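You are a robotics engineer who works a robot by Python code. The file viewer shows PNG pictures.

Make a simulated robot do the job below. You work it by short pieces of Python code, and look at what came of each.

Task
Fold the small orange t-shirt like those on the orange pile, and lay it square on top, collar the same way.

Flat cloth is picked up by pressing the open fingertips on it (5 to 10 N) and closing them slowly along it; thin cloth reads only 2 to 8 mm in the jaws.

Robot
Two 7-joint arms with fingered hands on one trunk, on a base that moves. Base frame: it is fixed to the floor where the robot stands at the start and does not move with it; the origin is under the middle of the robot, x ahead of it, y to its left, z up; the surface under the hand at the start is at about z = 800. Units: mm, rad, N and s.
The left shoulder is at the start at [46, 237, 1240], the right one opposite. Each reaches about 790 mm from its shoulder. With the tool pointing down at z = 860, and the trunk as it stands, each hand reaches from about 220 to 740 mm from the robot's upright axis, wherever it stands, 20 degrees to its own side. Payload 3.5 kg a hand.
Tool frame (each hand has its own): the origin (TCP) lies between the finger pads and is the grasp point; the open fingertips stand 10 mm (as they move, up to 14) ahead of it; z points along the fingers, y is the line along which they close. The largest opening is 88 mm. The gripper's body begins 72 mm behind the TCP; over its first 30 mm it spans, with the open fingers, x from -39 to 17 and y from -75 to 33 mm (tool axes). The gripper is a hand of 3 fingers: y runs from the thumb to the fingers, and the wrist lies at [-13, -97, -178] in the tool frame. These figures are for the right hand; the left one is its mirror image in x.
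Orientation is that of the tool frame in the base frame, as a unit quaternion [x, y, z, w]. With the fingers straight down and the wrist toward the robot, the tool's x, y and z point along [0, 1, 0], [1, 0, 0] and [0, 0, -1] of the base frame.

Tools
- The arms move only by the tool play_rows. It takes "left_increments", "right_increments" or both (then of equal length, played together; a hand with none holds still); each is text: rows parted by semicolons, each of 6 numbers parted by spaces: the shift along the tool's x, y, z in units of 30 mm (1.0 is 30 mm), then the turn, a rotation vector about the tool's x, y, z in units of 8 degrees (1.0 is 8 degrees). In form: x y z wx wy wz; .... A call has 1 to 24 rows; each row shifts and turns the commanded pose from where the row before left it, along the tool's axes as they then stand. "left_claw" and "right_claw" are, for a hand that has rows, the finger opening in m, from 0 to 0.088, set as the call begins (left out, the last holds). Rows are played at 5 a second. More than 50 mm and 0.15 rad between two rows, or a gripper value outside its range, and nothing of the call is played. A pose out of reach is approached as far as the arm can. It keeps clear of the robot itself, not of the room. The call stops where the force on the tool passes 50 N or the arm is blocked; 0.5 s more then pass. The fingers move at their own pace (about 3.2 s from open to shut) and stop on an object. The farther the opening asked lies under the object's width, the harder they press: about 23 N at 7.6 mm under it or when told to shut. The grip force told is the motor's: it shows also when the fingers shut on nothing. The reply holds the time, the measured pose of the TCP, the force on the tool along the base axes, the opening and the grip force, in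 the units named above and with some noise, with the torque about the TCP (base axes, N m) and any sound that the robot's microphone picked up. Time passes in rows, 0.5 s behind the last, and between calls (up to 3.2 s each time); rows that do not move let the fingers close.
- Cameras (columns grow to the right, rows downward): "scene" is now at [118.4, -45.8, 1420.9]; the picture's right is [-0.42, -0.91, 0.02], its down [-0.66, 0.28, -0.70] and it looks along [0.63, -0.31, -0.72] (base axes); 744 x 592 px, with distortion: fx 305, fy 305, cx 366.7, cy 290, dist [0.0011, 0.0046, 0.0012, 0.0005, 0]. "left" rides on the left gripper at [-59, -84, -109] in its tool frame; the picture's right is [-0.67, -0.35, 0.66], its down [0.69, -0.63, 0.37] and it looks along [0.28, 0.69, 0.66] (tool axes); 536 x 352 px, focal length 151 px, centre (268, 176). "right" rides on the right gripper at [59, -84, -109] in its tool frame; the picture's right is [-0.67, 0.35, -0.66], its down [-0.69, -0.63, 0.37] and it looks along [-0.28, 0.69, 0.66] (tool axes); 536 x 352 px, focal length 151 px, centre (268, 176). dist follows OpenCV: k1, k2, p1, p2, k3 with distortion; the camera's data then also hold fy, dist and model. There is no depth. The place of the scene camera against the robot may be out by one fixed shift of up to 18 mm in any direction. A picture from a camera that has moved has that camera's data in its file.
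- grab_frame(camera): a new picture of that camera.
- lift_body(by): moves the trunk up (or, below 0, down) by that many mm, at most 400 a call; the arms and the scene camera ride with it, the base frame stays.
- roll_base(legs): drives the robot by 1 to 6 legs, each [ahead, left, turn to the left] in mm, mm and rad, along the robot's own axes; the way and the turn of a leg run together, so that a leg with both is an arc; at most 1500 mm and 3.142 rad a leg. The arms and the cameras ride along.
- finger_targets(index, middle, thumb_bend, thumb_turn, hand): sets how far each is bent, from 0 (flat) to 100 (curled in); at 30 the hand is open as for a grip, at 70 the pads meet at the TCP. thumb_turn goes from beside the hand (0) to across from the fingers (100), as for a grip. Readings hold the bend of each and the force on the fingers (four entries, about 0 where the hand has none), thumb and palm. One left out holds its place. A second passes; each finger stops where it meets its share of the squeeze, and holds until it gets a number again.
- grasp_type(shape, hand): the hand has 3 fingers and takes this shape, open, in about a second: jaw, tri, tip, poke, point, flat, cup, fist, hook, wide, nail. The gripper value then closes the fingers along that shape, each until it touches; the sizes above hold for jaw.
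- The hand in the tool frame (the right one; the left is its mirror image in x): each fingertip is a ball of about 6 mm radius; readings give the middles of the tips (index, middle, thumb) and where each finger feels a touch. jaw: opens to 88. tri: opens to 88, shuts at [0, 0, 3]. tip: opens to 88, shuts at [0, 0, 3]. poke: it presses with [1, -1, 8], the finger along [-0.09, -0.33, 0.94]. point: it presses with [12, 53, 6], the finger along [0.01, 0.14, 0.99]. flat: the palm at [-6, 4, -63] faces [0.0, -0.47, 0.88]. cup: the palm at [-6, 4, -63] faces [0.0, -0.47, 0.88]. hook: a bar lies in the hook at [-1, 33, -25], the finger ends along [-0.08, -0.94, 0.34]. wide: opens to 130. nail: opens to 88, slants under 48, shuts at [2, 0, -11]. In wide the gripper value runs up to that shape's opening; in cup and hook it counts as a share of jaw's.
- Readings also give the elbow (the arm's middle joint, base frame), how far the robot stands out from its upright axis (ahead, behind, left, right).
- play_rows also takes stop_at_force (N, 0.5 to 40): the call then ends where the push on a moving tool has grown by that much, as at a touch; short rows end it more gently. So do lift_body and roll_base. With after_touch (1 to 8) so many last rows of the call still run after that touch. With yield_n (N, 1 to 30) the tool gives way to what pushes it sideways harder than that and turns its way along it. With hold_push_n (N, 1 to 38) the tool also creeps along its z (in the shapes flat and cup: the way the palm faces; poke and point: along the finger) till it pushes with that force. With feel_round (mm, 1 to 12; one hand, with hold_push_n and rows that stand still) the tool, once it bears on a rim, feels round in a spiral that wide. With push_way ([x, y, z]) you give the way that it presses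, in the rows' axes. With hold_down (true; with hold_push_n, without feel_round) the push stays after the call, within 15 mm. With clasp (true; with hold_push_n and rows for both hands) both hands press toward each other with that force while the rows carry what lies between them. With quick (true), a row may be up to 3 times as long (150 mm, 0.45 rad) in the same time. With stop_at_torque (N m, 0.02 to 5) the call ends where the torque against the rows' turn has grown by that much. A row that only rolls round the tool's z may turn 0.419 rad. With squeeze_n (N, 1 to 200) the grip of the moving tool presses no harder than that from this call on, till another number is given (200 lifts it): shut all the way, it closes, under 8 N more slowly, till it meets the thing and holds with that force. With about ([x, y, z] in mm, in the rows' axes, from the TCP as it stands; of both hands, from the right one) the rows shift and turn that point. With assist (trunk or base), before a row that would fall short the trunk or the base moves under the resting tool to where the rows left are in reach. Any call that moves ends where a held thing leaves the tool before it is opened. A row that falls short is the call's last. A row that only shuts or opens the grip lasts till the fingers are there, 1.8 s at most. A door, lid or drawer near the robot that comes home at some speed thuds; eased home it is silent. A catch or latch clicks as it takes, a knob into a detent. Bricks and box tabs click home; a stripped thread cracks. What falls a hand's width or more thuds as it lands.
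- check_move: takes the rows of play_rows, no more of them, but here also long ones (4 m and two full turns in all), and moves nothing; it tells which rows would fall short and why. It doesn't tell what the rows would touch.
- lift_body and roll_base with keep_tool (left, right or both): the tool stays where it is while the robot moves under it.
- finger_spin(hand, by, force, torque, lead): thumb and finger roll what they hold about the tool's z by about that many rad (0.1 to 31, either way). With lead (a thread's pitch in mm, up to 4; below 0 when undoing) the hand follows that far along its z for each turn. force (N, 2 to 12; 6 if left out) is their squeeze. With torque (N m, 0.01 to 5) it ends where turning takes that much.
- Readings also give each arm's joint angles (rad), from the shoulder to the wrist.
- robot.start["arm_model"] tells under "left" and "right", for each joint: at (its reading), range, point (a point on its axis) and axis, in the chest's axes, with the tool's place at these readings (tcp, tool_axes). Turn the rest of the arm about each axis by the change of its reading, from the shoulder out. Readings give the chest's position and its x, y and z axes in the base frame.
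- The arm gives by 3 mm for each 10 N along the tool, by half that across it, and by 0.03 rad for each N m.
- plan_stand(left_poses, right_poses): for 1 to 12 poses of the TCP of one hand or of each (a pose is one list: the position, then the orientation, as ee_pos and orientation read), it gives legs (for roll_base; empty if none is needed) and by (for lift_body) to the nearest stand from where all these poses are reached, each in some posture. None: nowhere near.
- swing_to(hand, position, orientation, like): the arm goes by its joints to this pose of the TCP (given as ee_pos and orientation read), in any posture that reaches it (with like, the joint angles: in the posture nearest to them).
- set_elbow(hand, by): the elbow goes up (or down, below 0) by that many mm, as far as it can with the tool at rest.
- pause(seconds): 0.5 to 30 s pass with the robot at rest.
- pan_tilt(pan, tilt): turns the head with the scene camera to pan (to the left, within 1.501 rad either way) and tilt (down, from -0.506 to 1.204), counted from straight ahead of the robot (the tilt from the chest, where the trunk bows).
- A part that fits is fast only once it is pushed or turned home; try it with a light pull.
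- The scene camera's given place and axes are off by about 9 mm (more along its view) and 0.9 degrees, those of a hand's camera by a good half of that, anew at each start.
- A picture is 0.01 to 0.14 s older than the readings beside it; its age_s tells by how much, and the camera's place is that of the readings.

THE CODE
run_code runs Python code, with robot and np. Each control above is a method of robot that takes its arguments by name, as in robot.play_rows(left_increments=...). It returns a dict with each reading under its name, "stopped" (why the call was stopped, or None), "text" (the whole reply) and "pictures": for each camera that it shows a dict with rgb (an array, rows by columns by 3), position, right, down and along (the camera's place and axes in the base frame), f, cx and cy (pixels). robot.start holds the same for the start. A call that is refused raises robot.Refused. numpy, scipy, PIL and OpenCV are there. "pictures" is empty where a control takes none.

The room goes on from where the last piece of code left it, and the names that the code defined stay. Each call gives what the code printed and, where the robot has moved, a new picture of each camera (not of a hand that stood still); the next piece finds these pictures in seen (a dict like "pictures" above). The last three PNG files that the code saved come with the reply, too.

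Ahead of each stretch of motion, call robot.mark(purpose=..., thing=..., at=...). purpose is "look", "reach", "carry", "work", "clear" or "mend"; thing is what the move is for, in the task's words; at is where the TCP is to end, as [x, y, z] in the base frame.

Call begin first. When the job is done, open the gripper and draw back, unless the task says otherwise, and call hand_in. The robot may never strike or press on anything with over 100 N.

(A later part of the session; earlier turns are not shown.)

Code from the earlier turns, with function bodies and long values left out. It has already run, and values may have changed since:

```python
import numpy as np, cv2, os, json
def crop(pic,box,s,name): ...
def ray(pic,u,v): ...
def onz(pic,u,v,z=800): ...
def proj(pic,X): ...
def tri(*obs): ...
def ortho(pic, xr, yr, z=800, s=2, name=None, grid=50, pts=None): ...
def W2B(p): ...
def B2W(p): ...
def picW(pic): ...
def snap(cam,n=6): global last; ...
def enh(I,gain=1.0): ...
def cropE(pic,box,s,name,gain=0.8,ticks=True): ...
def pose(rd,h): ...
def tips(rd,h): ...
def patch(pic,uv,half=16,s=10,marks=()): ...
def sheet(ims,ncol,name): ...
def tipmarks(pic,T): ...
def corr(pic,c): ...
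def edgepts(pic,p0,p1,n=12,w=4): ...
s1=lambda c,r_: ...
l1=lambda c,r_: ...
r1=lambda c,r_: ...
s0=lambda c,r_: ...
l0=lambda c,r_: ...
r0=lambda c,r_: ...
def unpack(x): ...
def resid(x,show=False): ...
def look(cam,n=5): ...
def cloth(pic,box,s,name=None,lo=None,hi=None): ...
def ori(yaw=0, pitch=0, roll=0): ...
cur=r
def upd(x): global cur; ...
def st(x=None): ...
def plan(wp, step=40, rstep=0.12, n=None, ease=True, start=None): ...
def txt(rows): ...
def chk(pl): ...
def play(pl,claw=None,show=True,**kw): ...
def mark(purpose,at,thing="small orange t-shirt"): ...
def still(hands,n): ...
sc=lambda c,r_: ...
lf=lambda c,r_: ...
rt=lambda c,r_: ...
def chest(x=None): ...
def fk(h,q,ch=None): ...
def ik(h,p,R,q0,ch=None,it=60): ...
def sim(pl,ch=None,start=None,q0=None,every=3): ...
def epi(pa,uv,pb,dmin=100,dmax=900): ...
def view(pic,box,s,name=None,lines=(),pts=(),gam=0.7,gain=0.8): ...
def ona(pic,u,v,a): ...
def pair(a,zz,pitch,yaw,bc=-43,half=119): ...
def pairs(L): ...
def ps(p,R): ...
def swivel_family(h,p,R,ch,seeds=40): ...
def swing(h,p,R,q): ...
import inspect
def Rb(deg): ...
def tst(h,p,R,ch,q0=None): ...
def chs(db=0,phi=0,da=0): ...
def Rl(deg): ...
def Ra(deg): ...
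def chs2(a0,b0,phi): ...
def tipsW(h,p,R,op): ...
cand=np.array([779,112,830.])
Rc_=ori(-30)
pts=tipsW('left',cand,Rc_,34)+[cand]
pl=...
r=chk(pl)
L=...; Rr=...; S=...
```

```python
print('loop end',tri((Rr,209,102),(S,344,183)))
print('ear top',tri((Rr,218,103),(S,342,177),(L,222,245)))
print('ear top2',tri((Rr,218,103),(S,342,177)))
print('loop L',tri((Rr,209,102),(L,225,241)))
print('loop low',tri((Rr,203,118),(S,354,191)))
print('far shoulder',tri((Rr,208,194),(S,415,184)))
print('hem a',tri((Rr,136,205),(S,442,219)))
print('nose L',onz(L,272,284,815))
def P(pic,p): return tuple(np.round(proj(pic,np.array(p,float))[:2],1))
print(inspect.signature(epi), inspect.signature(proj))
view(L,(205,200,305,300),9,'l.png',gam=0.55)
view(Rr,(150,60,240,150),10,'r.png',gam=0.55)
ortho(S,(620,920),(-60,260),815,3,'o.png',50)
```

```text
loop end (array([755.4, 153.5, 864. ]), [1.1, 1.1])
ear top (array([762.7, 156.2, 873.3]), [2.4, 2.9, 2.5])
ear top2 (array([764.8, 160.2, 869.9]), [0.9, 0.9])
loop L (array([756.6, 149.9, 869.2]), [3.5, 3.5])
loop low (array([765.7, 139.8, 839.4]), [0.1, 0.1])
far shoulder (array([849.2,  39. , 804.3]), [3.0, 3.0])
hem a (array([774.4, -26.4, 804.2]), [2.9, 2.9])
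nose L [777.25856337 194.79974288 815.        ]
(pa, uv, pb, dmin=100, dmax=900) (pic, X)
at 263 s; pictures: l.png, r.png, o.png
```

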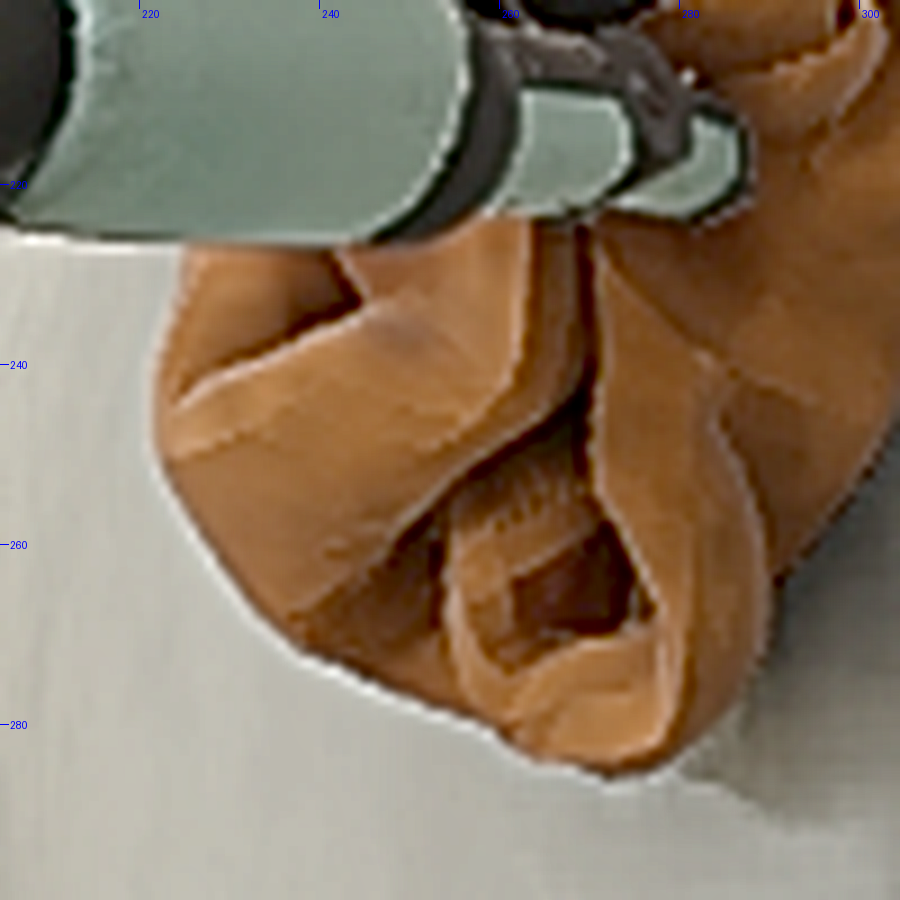

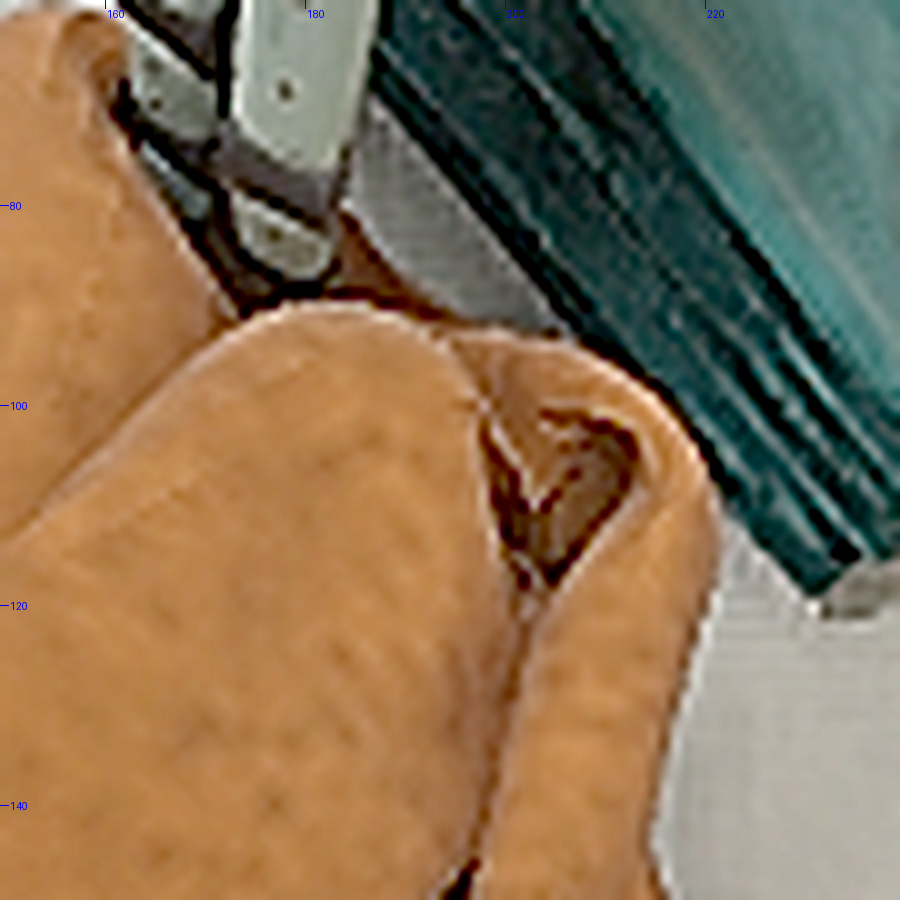

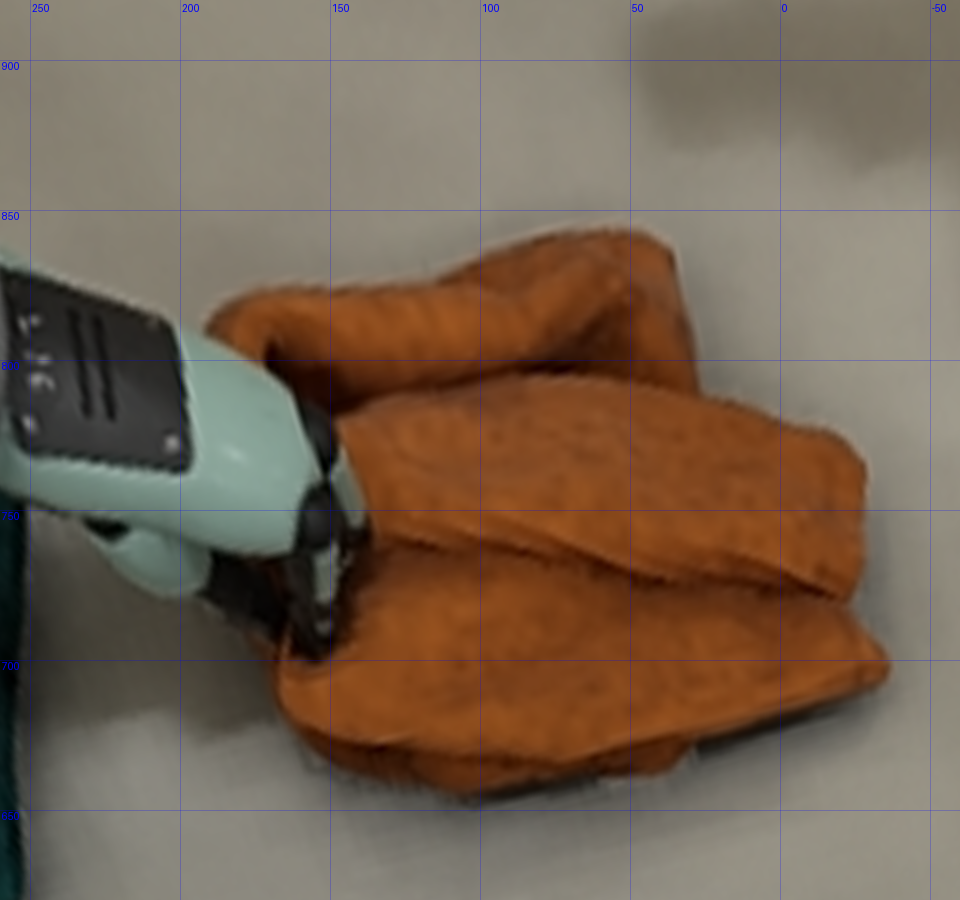

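```python
SPH=[((5,20,0),8),((-9,20,0),8),((0,-20,0),8),((8,48,-22),11),((-12,48,-22),11),((8,54,-40),12),((-12,54,-40),12),((-3,42,-62),22),((-8,10,-87),29),((-10,-35,-102),36),((-11,-65,-135),47),((-13,-97,-178),52),((0,-36,-25),12),((0,-46,-55),21),((59,-84,-109),26),((35,-80,-122),14)]
def sph(h,p,R):
    sg=-1 if h=='left' else 1
    return np.array([np.array(p,float)+R@np.array([sg*c[0],c[1],c[2]]) for c,r in SPH]),np.array([r for c,r in SPH])
def clr(pl_,Rl_,pr,Rr_):
    a,ra=sph('left',pl_,Rl_); b,rb=sph('right',pr,Rr_)
    D=np.linalg.norm(a[:,None]-b[None],axis=2)-ra[:,None]-rb[None]
    i,j=np.unravel_index(D.argmin(),D.shape); return round(D.min(),0),int(i),int(j)
print('earlier pair at 128:',clr((850,14,850),ori(-25),(850,-113,850),ori(25)))
print('final pair:',[clr((783,-528,850),Ra(-5)@Rl(22)@ori(yl),(923,-528,850),Ra(10)@Rl(24)@ori(yr)) for yl,yr in ((-90,95),(-100,105),(-90,110),(-100,95))])
chn=chest()
res=[]
for lam in (15,30,40):
  for ps_ in (10,30,45,60,75,90):
    for mu in (0,-12,-24):
      for ta in (0,15):
        Rr_=Ra(ta)@Rl(mu)@ori(ps_)
        c=clr((699,150,846),Rl(lam)@ori(-85),(764,157,855),Rr_)
        if c[0]>=10:
            r=tst('right',(764,157,855),Rr_,chn)
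            if r[1]<1 and r[0][3]>0.7: res.append((lam,ps_,mu,ta,c,round(float(r[0][3]),2),round(float(r[0][5]),2)))
for x in res: print(x)
```

```text
earlier pair at 128: (np.float64(39.0), 14, 14)
final pair: [(np.float64(37.0), 6, 14), (np.float64(61.0), 6, 14), (np.float64(63.0), 6, 14), (np.float64(43.0), 6, 14)]
(15, 30, -24, 15, (np.float64(14.0), 8, 14), 1.24, -1.58)
(15, 45, -24, 0, (np.float64(15.0), 9, 14), 1.03, -1.68)
(15, 45, -24, 15, (np.float64(18.0), 8, 14), 1.19, -1.48)
(15, 60, -12, 15, (np.float64(13.0), 8, 14), 1.31, -1.38)
(15, 60, -24, 0, (np.float64(21.0), 8, 14), 0.95, -1.63)
(15, 60, -24, 15, (np.float64(29.0), 4, 12), 1.09, -1.46)
(15, 75, -12, 0, (np.float64(17.0), 8, 14), 1.07, -1.57)
(15, 75, -12, 15, (np.float64(23.0), 7, 14), 1.19, -1.41)
(15, 75, -24, 0, (np.float64(35.0), 8, 14), 0.78, -1.64)
(15, 75, -24, 15, (np.float64(35.0), 1, 2), 0.93, -1.52)
(15, 90, 0, 0, (np.float64(20.0), 7, 14), 1.14, -1.56)
(15, 90, 0, 15, (np.float64(22.0), 7, 14), 1.26, -1.39)
(15, 90, -12, 0, (np.float64(36.0), 8, 14), 0.88, -1.63)
(15, 90, -12, 15, (np.float64(37.0), 7, 14), 1.02, -1.5)
(30, 10, -24, 0, (np.float64(20.0), 10, 14), 0.98, -1.98)
(30, 10, -24, 15, (np.float64(28.0), 1, 2), 1.22, -1.78)
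(30, 30, -24, 0, (np.float64(25.0), 9, 14), 1.05, -1.78)
(30, 30, -24, 15, (np.float64(27.0), 1, 2), 1.24, -1.58)
(30, 45, -24, 0, (np.float64(29.0), 1, 2), 1.03, -1.68)
(30, 45, -24, 15, (np.float64(29.0), 1, 2), 1.19, -1.48)
(30, 60, -12, 0, (np.float64(14.0), 8, 14), 1.18, -1.58)
(30, 60, -12, 15, (np.float64(23.0), 8, 14), 1.31, -1.38)
(30, 60, -24, 0, (np.float64(32.0), 1, 2), 0.95, -1.63)
(30, 60, -24, 15, (np.float64(31.0), 1, 2), 1.09, -1.46)
(30, 75, 0, 0, (np.float64(11.0), 8, 14), 1.28, -1.51)
(30, 75, 0, 15, (np.float64(12.0), 7, 14), 1.38, -1.32)
(30, 75, -12, 0, (np.float64(31.0), 8, 14), 1.07, -1.57)
(30, 75, -12, 15, (np.float64(32.0), 7, 14), 1.19, -1.41)
(30, 75, -24, 0, (np.float64(36.0), 1, 2), 0.78, -1.64)
(30, 75, -24, 15, (np.float64(35.0), 1, 2), 0.93, -1.52)
(30, 90, 0, 0, (np.float64(29.0), 7, 14), 1.14, -1.56)
(30, 90, 0, 15, (np.float64(29.0), 7, 14), 1.26, -1.39)
(30, 90, -12, 0, (np.float64(40.0), 1, 2), 0.88, -1.63)
(30, 90, -12, 15, (np.float64(40.0), 1, 2), 1.02, -1.5)
(40, 10, -12, 0, (np.float64(13.0), 10, 14), 1.19, -2.02)
(40, 10, -12, 15, (np.float64(23.0), 9, 14), 1.39, -1.8)
(40, 10, -24, 0, (np.float64(30.0), 1, 2), 0.98, -1.98)
(40, 10, -24, 15, (np.float64(29.0), 1, 2), 1.22, -1.78)
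(40, 30, -12, 0, (np.float64(13.0), 9, 14), 1.26, -1.79)
(40, 30, -12, 15, (np.float64(18.0), 8, 14), 1.42, -1.56)
(40, 30, -24, 0, (np.float64(29.0), 1, 2), 1.05, -1.78)
(40, 30, -24, 15, (np.float64(28.0), 1, 2), 1.24, -1.58)
(40, 45, -12, 0, (np.float64(20.0), 8, 14), 1.25, -1.66)
(40, 45, -12, 15, (np.float64(20.0), 8, 14), 1.39, -1.43)
(40, 45, -24, 0, (np.float64(30.0), 1, 2), 1.03, -1.68)
(40, 45, -24, 15, (np.float64(29.0), 1, 2), 1.19, -1.48)
(40, 60, -12, 0, (np.float64(27.0), 8, 14), 1.18, -1.58)
(40, 60, -12, 15, (np.float64(30.0), 4, 13), 1.31, -1.38)
(40, 60, -24, 0, (np.float64(33.0), 1, 2), 0.95, -1.63)
(40, 60, -24, 15, (np.float64(32.0), 1, 2), 1.09, -1.46)
(40, 75, 0, 0, (np.float64(21.0), 8, 14), 1.28, -1.51)
(40, 75, 0, 15, (np.float64(18.0), 7, 14), 1.38, -1.32)
(40, 75, -12, 0, (np.float64(36.0), 1, 2), 1.07, -1.57)
(40, 75, -12, 15, (np.float64(36.0), 1, 2), 1.19, -1.41)
(40, 75, -24, 0, (np.float64(37.0), 1, 2), 0.78, -1.64)
(40, 75, -24, 15, (np.float64(37.0), 1, 2), 0.93, -1.52)
(40, 90, 0, 0, (np.float64(37.0), 7, 14), 1.14, -1.56)
(40, 90, 0, 15, (np.float64(36.0), 6, 14), 1.26, -1.39)
(40, 90, -12, 0, (np.float64(41.0), 1, 2), 0.88, -1.63)
(40, 90, -12, 15, (np.float64(41.0), 1, 2), 1.02, -1.5)
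at 263 s; pictures: none, as the robot has not moved
```

```python
mark('mend',(764,158,852))
Rq=Ra(5)@Rl(-12)@ori(76)
pl=plan({'left':[((697,150,846),Rl(22)@ori(-87)),((696,150,846),Rl(30)@ori(-88)),((696,150,846),Rl(30)@ori(-88))],
         'right':[((812,80,945),Ra(6)@Rl(-2)@ori(77)),((778,145,918),Rq),((770,157,893),Rq)]},step=17)
r=chk(pl)
if 'every row is in reach' in r['text']:
    play(pl,claw={'right':38})
    S=look('scene',4); L=look('left',4); Rr=look('right',4)
    view(L,(150,150,330,330),5,'l.png',gam=0.55)
    view(Rr,(160,130,320,290),6,'r.png',gam=0.55)
    print(np.round(tips(cur,'right'),0))
```

```text
14 rows: every row is in reach
left fingertips at the last pose, as now bent (base frame): [[708.0, 22.0, 839.0], [723.0, 23.0, 847.0], [715.0, 32.0, 842.0]]
right fingertips at the last pose, as now bent (base frame): [[792.0, 45.0, 892.0], [804.0, 39.0, 889.0], [775.0, -5.0, 890.0]]
t 267.1 stopped None
  left [696.5 150.5 845.3] y [ 0.03 -1.    0.02] z [ 0.5   0.   -0.86] F [ 0.1 -0.3 -0.5] open 0.0 grip 15.7 ff [0.0, 0.0, 0.0, 0.0, 0.0, 0.0] q [1.18, 1.01, -1.16, 1.9, 1.59, -0.74, -0.7] elb [ 408.  445. 1046.]
  right [771.1 157.5 893.9] y [0.24 0.97 0.03] z [-0.21  0.08 -0.97] F [ 1.5 -0.1  1.6] open 38.4 grip 0.0 ff [0.0, 0.0, 0.0, 0.1, 0.0, 0.1] q [1.25, 0.24, -0.49, 1.13, 1.6, -1.59, 0.21] elb [ 623. -174.  987.]
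   ["left joints allow a turn about the tool's z of: [1.745, -2.269]", "right joints allow a turn about the tool's z of: [2.094, -0.524]"]
[[772. 184. 892.]
 [785. 179. 890.]
 [764. 133. 891.]]
at 267 s; pictures: scene, right, left, l.png, r.png
```

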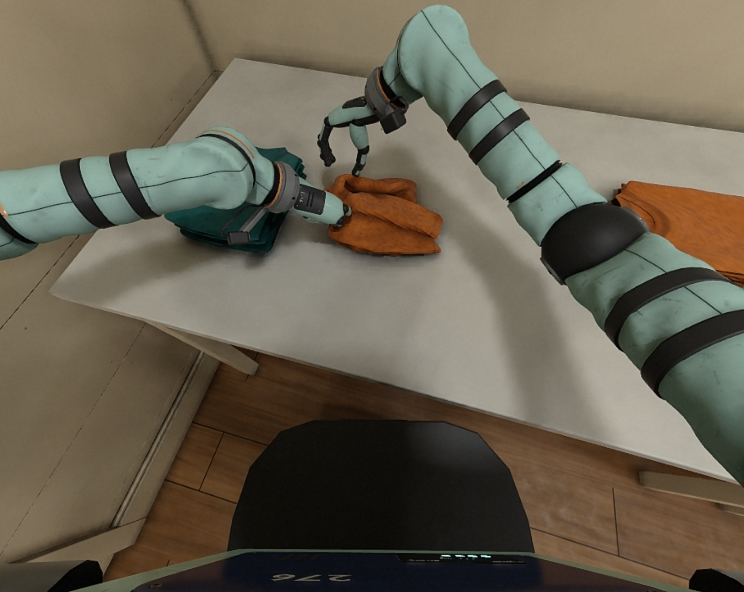

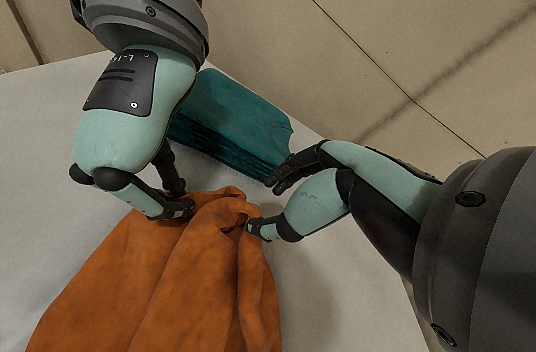

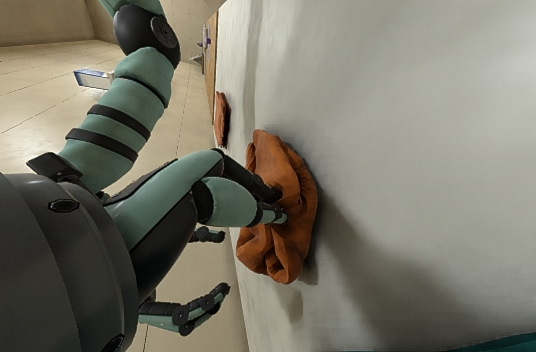

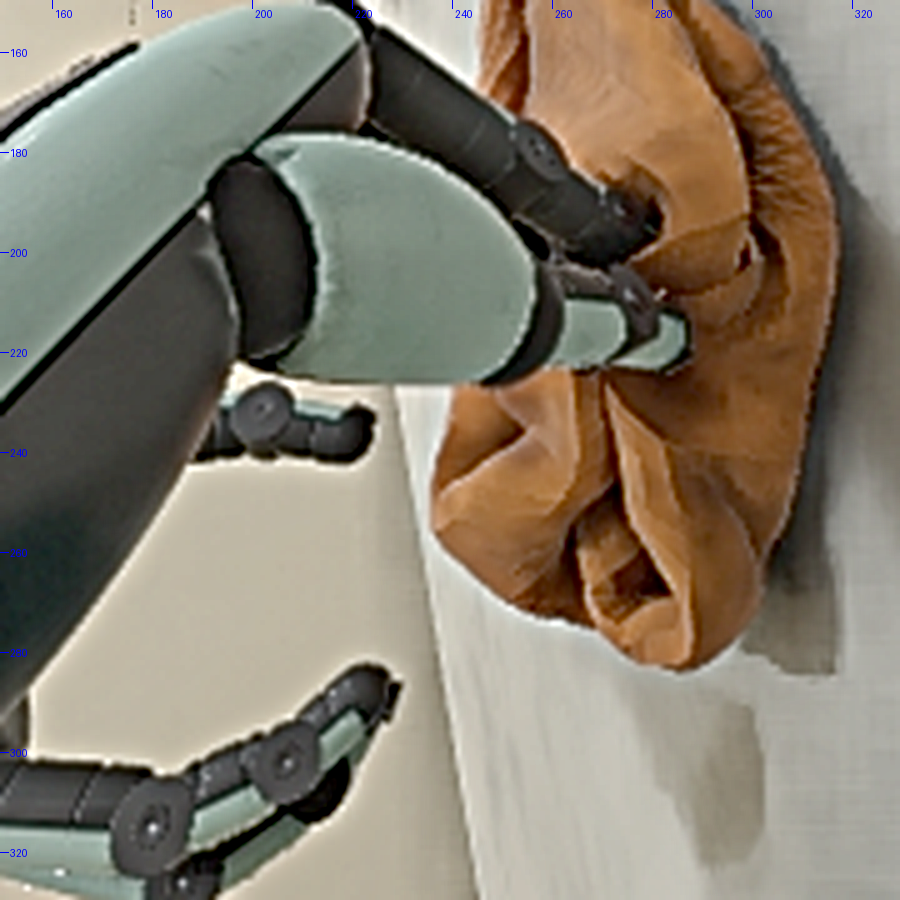

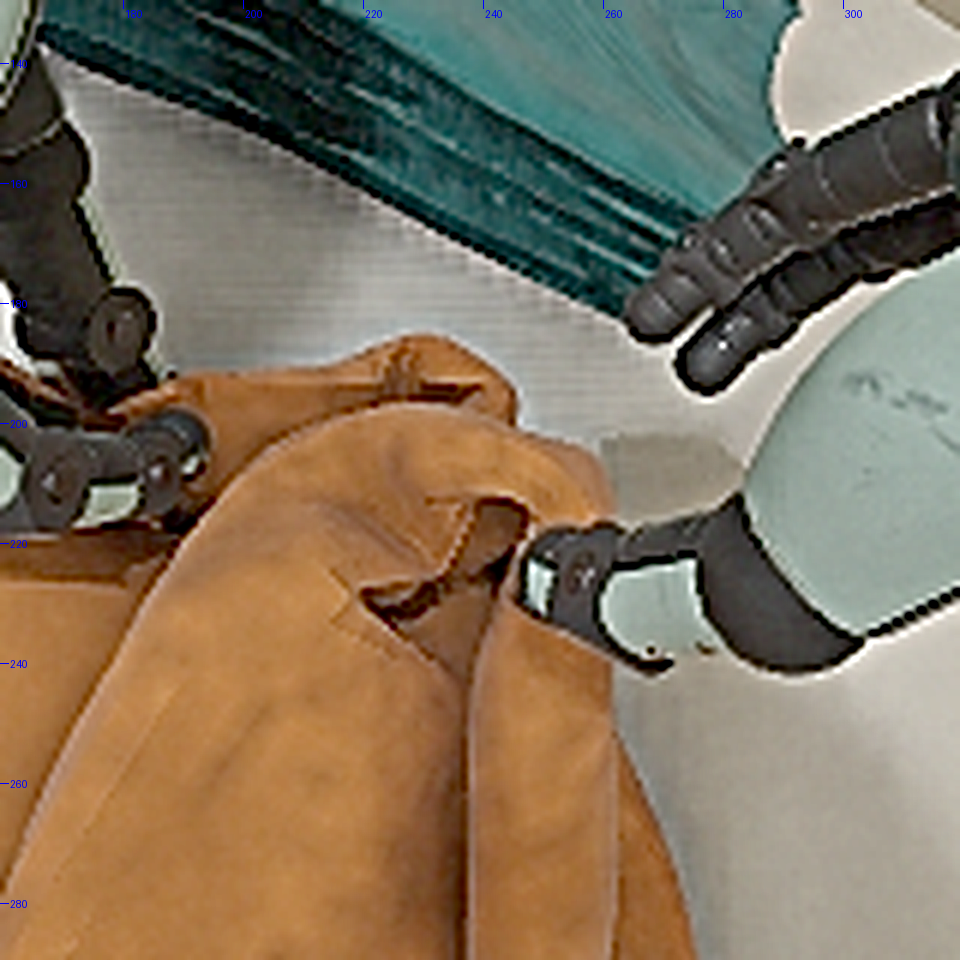

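```python
print('loop end',tri((Rr,244,213),(L,238,249)), tri((Rr,244,213),(S,345,183)))
print('rim apex',tri((Rr,248,207),(L,237,255)))
print('deep',tri((Rr,226,230),(L,254,235)))
print('hem wall top',tri((Rr,222,200),(L,262,245)))
for q in ([757,135,850],[755,140,860],[765,180,850],[760,157,872],[750,135,850]):
    print(q,P(Rr,q),P(L,q),P(S,q))
view(S,(315,150,395,230),10,'s.png',gam=0.55)
```

```text
loop end (array([761.1, 152.8, 870.4]), [1.6, 1.6]) (array([763.7, 156.8, 857. ]), [1.2, 1.2])
rim apex (array([762.6, 158.9, 872.7]), [1.0, 1.0])
deep (array([754.8, 141. , 849.2]), [3.8, 3.8])
hem wall top (array([737.5, 165.6, 852.2]), [0.1, 0.1])
[757, 135, 850] (np.float64(229.6), np.float64(233.6)) (np.float64(252.5), np.float64(228.3)) (np.float64(355.3), np.float64(190.5))
[755, 140, 860] (np.float64(232.5), np.float64(225.2)) (np.float64(245.9), np.float64(232.6)) (np.float64(352.1), np.float64(186.6))
[765, 180, 850] (np.float64(246.5), np.float64(199.2)) (np.float64(261.9), np.float64(269.9)) (np.float64(332.7), np.float64(182.5))
[760, 157, 872] (np.float64(245.8), np.float64(207.3)) (np.float64(238.0), np.float64(251.1)) (np.float64(343.1), np.float64(177.6))
[750, 135, 850] (np.float64(223.1), np.float64(231.5)) (np.float64(253.7), np.float64(225.2)) (np.float64(354.3), np.float64(193.4))
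at 267 s; pictures: s.png
```

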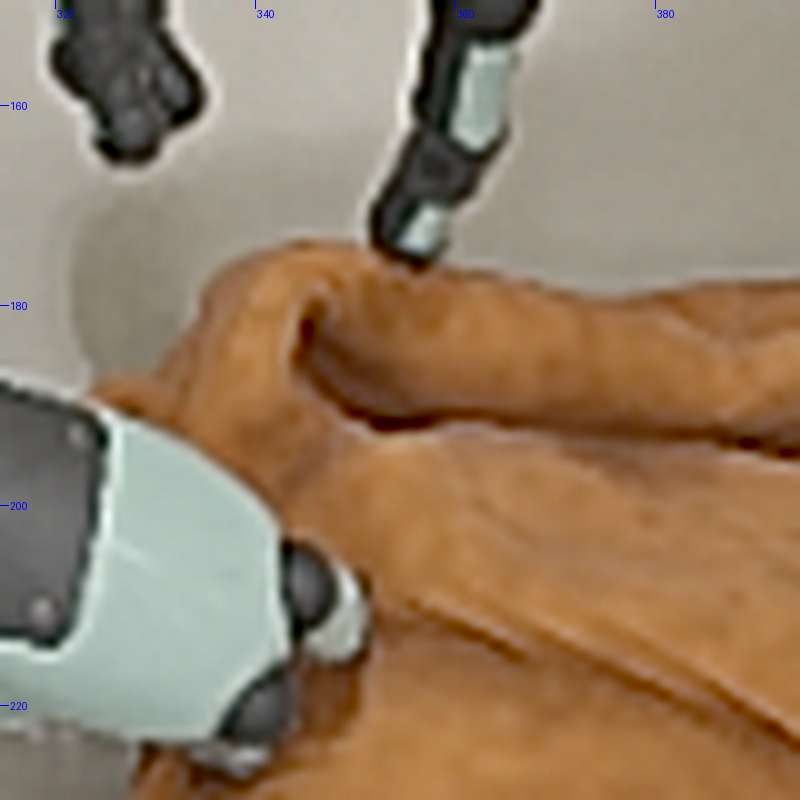

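```python
pl=plan({'right':[((761,157,880),Rq),((759,157,853),Rq)]},step=7)
play(pl,show=False)
play(still(['right'],8),claw={'right':0})
S=look('scene',4); L=look('left',4); Rr=look('right',4)
view(L,(190,160,330,300),6,'l.png',gam=0.55)
view(Rr,(160,130,320,290),6,'r.png',gam=0.55)
print(np.round(tips(cur,'right'),0))
```

```text
t 272.6 stopped None
  left [696.7 150.3 845.7] y [ 0.03 -1.    0.02] z [ 0.5   0.   -0.86] F [ 0.2 -1.1 -0.1] open 0.0 grip 15.7 ff [0.1, 0.0, 0.0, 0.0, 0.0, 0.0] q [1.18, 1.0, -1.16, 1.9, 1.6, -0.74, -0.7] elb [ 409.  445. 1046.]
  right [758.6 157.1 852.5] y [0.24 0.97 0.03] z [-0.21  0.08 -0.97] F [0.9 1.3 1.1] open 0.0 grip 22.9 ff [0.1, 0.1, 0.0, 0.0, 0.1, 0.0] q [1.16, 0.22, -0.52, 1.16, 1.53, -1.52, 0.17] elb [ 610. -180.  962.]
   ["right joints allow a turn about the tool's z of: [2.094, -0.698]"]
[[753. 161. 850.]
 [768. 157. 847.]
 [755. 147. 849.]]
at 273 s; pictures: scene, right, l.png, r.png
```

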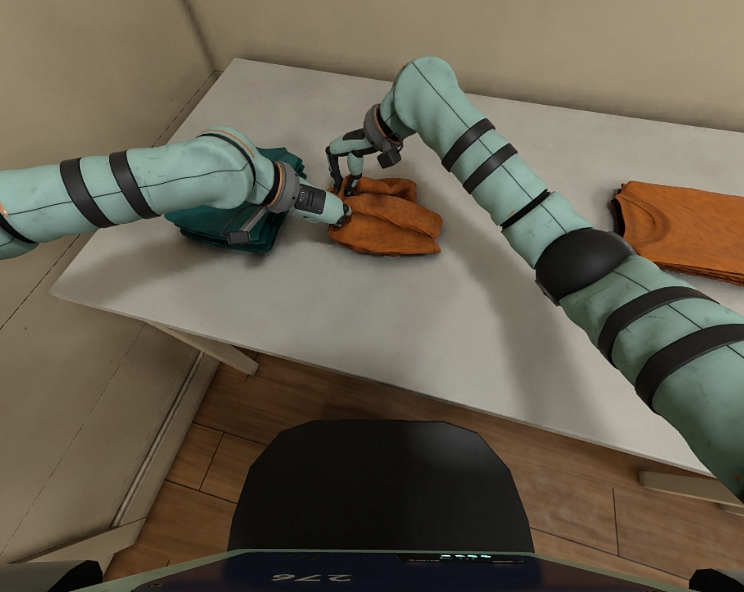

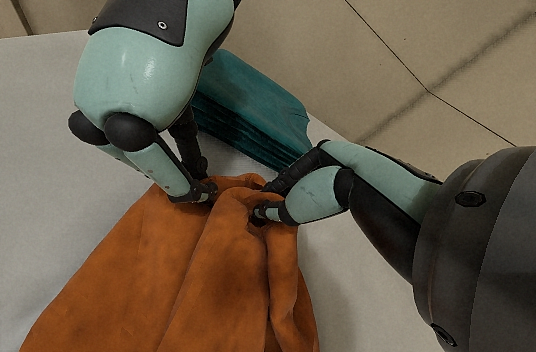

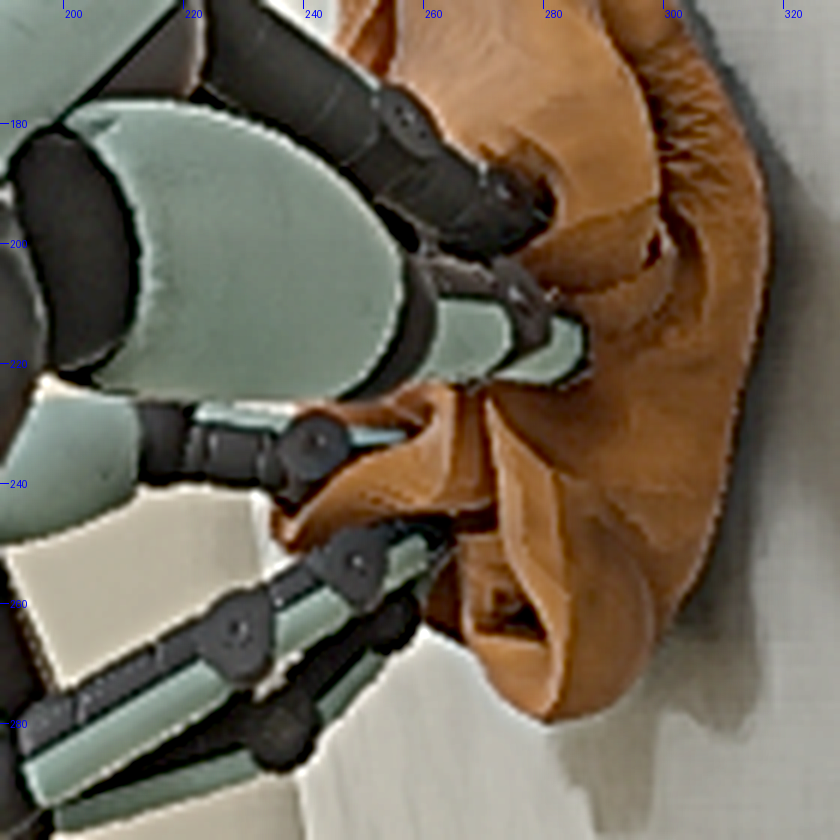

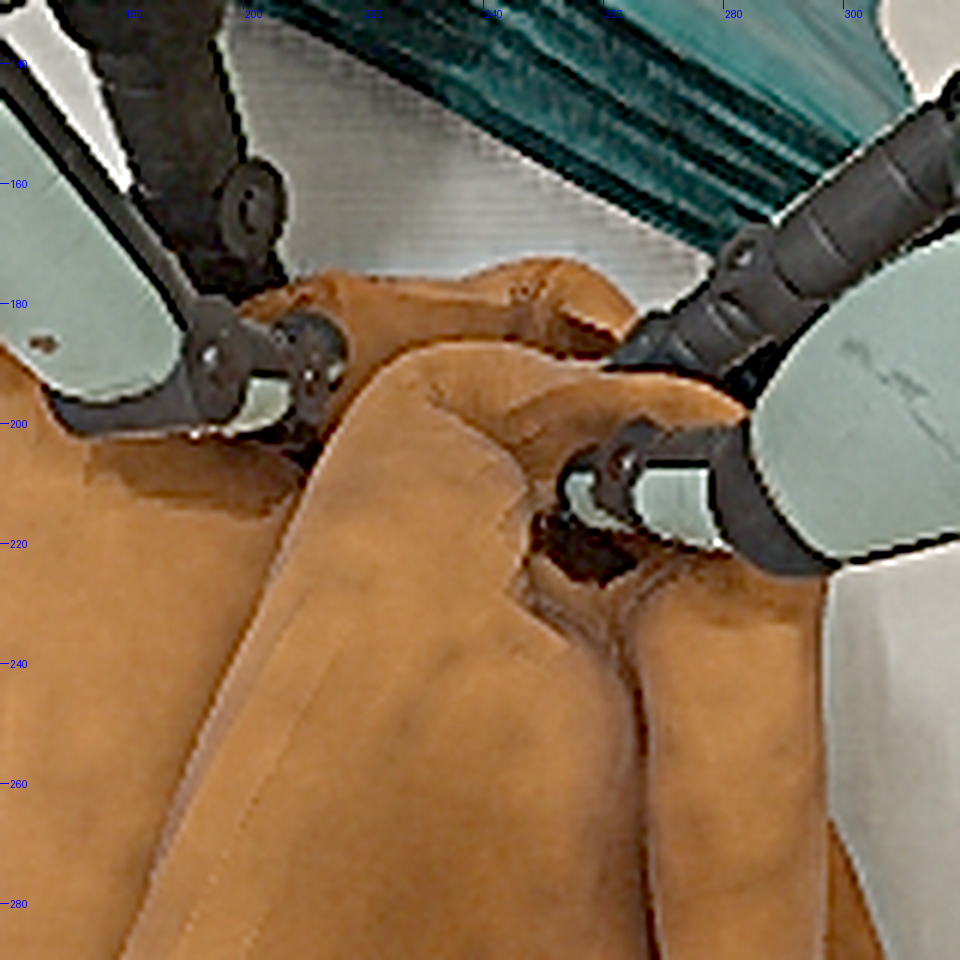

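```python
pl=plan({'left':[((692,149,860),Rl(26)@ori(-88)),((686,142,890),Rl(18)@ori(-88))],
         'right':[((785,155,868),Ra(7)@Rl(-4)@ori(88)),((808,142,895),Ra(8)@Rl(4)@ori(104))]},step=7,rstep=0.06)
r=chk(pl)
if 'every row is in reach' in r['text']:
    play(pl)
    S=look('scene',4); L=look('left',4); Rr=look('right',4)
    view(L,(190,100,390,300),5,'l.png',gam=0.55)
    view(Rr,(60,100,340,352),3.5,'r.png',gam=0.55)
    view(S,(290,110,480,270),5,'s.png',gam=0.55)
```

```text
11 rows: every row is in reach
left fingertips at the last pose, as now bent (base frame): [[695.0, 16.0, 885.0], [711.0, 16.0, 890.0], [702.0, 26.0, 886.0]]
right fingertips at the last pose, as now bent (base frame): [[815.0, 0.0, 891.0], [830.0, 0.0, 892.0], [821.0, -13.0, 890.0]]
t 275.3 stopped None
  left [685.8 141.8 889.9] y [ 0.03 -1.    0.01] z [ 0.31 -0.   -0.95] F [-0.  -0.5 -0.4] open 0.0 grip 16.1 ff [0.0, 0.0, 0.1, 0.0, 0.0, 0.0] q [1.35, 1.0, -1.17, 1.86, 1.95, -0.97, -0.62] elb [ 429.  438. 1084.]
  right [807.7 141.8 895.3] y [-0.24  0.96  0.12] z [ 0.07  0.14 -0.99] F [-1.4  0.1 -0.2] open 0.0 grip 23.1 ff [0.0, 0.0, 0.0, 0.1, 0.0, 0.0] q [1.29, 0.24, -0.42, 0.98, 1.72, -1.61, -0.5] elb [ 627. -173.  999.]
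   ["left joints allow a turn about the tool's z of: [3.84, -2.793]", "right joints allow a turn about the tool's z of: [2.443, -0.349]"]
at 275 s; pictures: scene, right, left, l.png, r.png, s.png
```

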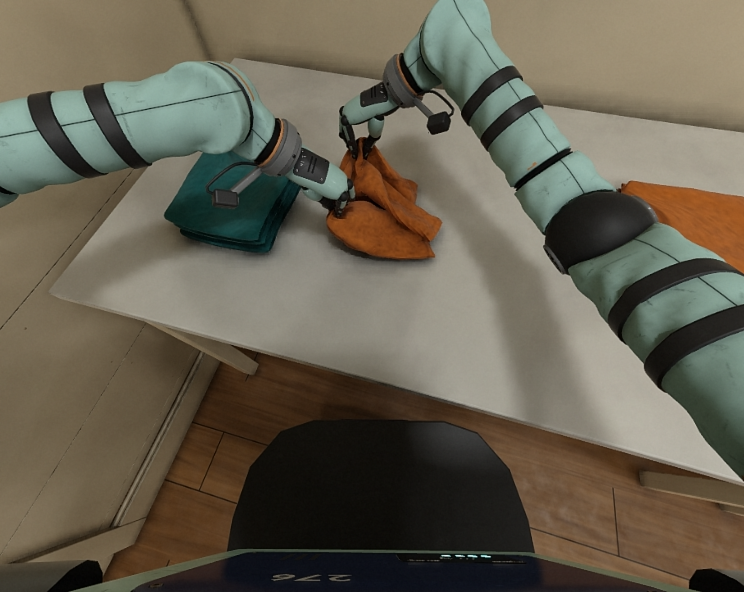

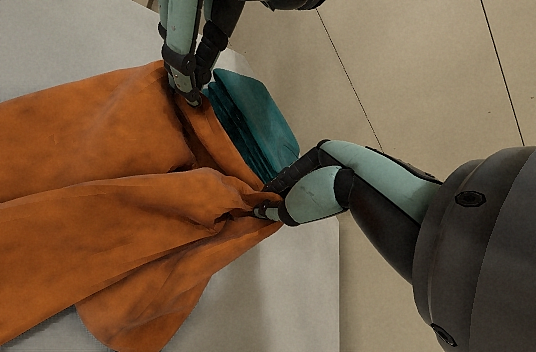

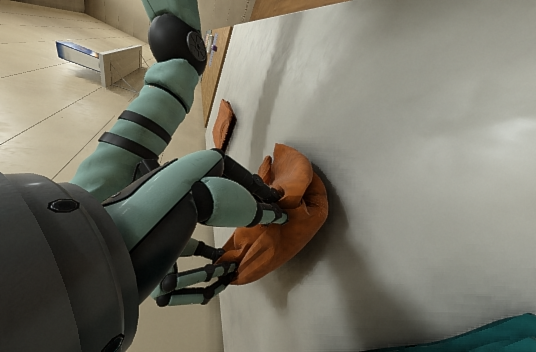

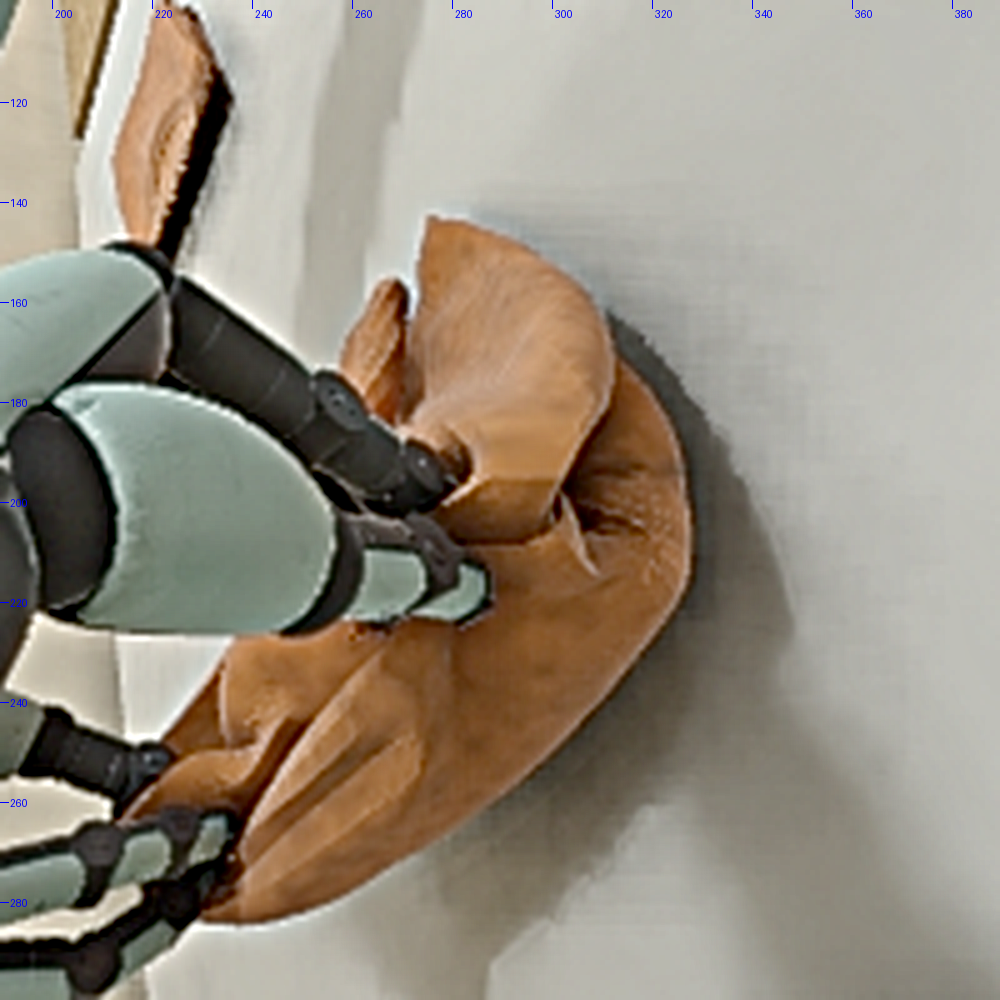

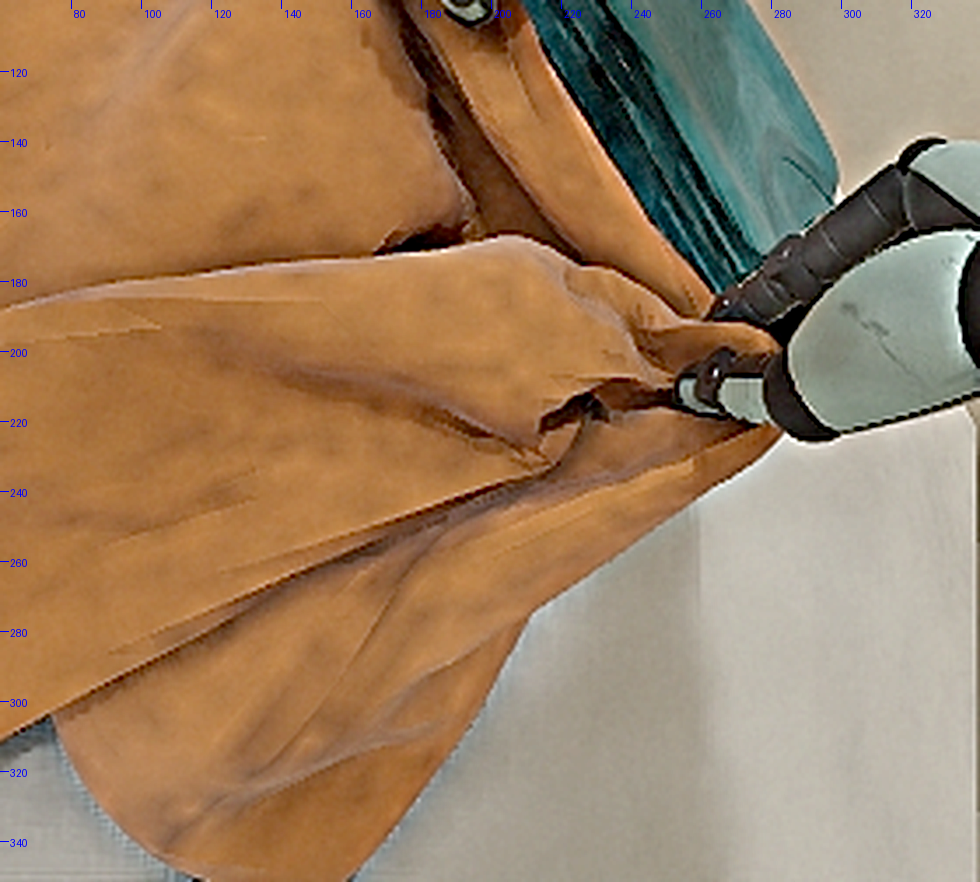

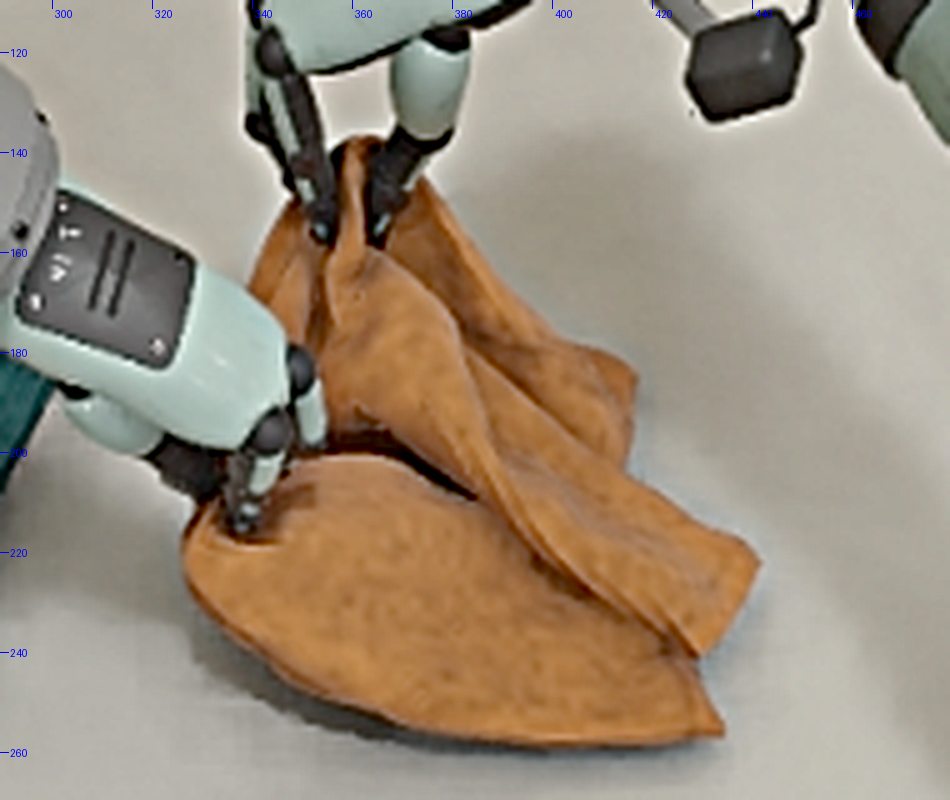

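```python
pl=plan({'left':[((676,110,950),Rl(14)@ori(-88)),((670,55,1010),Rl(12)@ori(-88)),((668,15,1050),Rl(12)@ori(-88))],
         'right':[((810,110,957),Ra(8)@Rl(5)@ori(110)),((808,55,1018),Ra(8)@Rl(5)@ori(116)),((808,15,1058),Ra(8)@Rl(5)@ori(120))]},step=13,rstep=0.06)
r=chk(pl)
if 'every row is in reach' in r['text']:
    play(pl)
    S=look('scene',4); L=look('left',4); Rr=look('right',4)
    view(L,(190,110,430,350),4,'l.png',gam=0.55)
    view(Rr,(60,50,320,330),3.5,'r.png',gam=0.55)
    view(S,(340,20,560,280),4,'s.png',gam=0.55)
```

```text
18 rows: every row is in reach
left fingertips at the last pose, as now bent (base frame): [[655.0, -106.0, 1045.0], [671.0, -105.0, 1048.0], [663.0, -96.0, 1046.0]]
right fingertips at the last pose, as now bent (base frame): [[791.0, -126.0, 1053.0], [806.0, -122.0, 1055.0], [799.0, -137.0, 1053.0]]
t 279.3 stopped None
  left [ 669.5   13.7 1050.4] y [ 0.03 -1.    0.01] z [ 0.21 -0.   -0.98] F [ 1.5 -2.3 -0.6] open 0.0 grip 15.8 ff [0.0, 0.0, 0.0, 0.0, 0.1, 0.1] q [1.82, 0.78, -1.17, 1.78, 2.2, -1.19, -0.15] elb [ 496.  357. 1188.]
  right [ 806.1   13.6 1058.4] y [-0.5   0.87  0.08] z [ 0.1   0.14 -0.99] F [-1.2  0.4  0.2] open 0.0 grip 23.0 ff [0.0, 0.1, 0.0, 0.1, 0.1, 0.0] q [1.45, 0.6, -0.39, 1.18, 2.38, -2.15, -0.3] elb [ 662. -254. 1081.]
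   ["left joints allow a turn about the tool's z of: [1.047, -2.793]", "right joints allow a turn about the tool's z of: [3.316, -0.524]"]
at 280 s; pictures: scene, right, left, l.png, r.png, s.png
```

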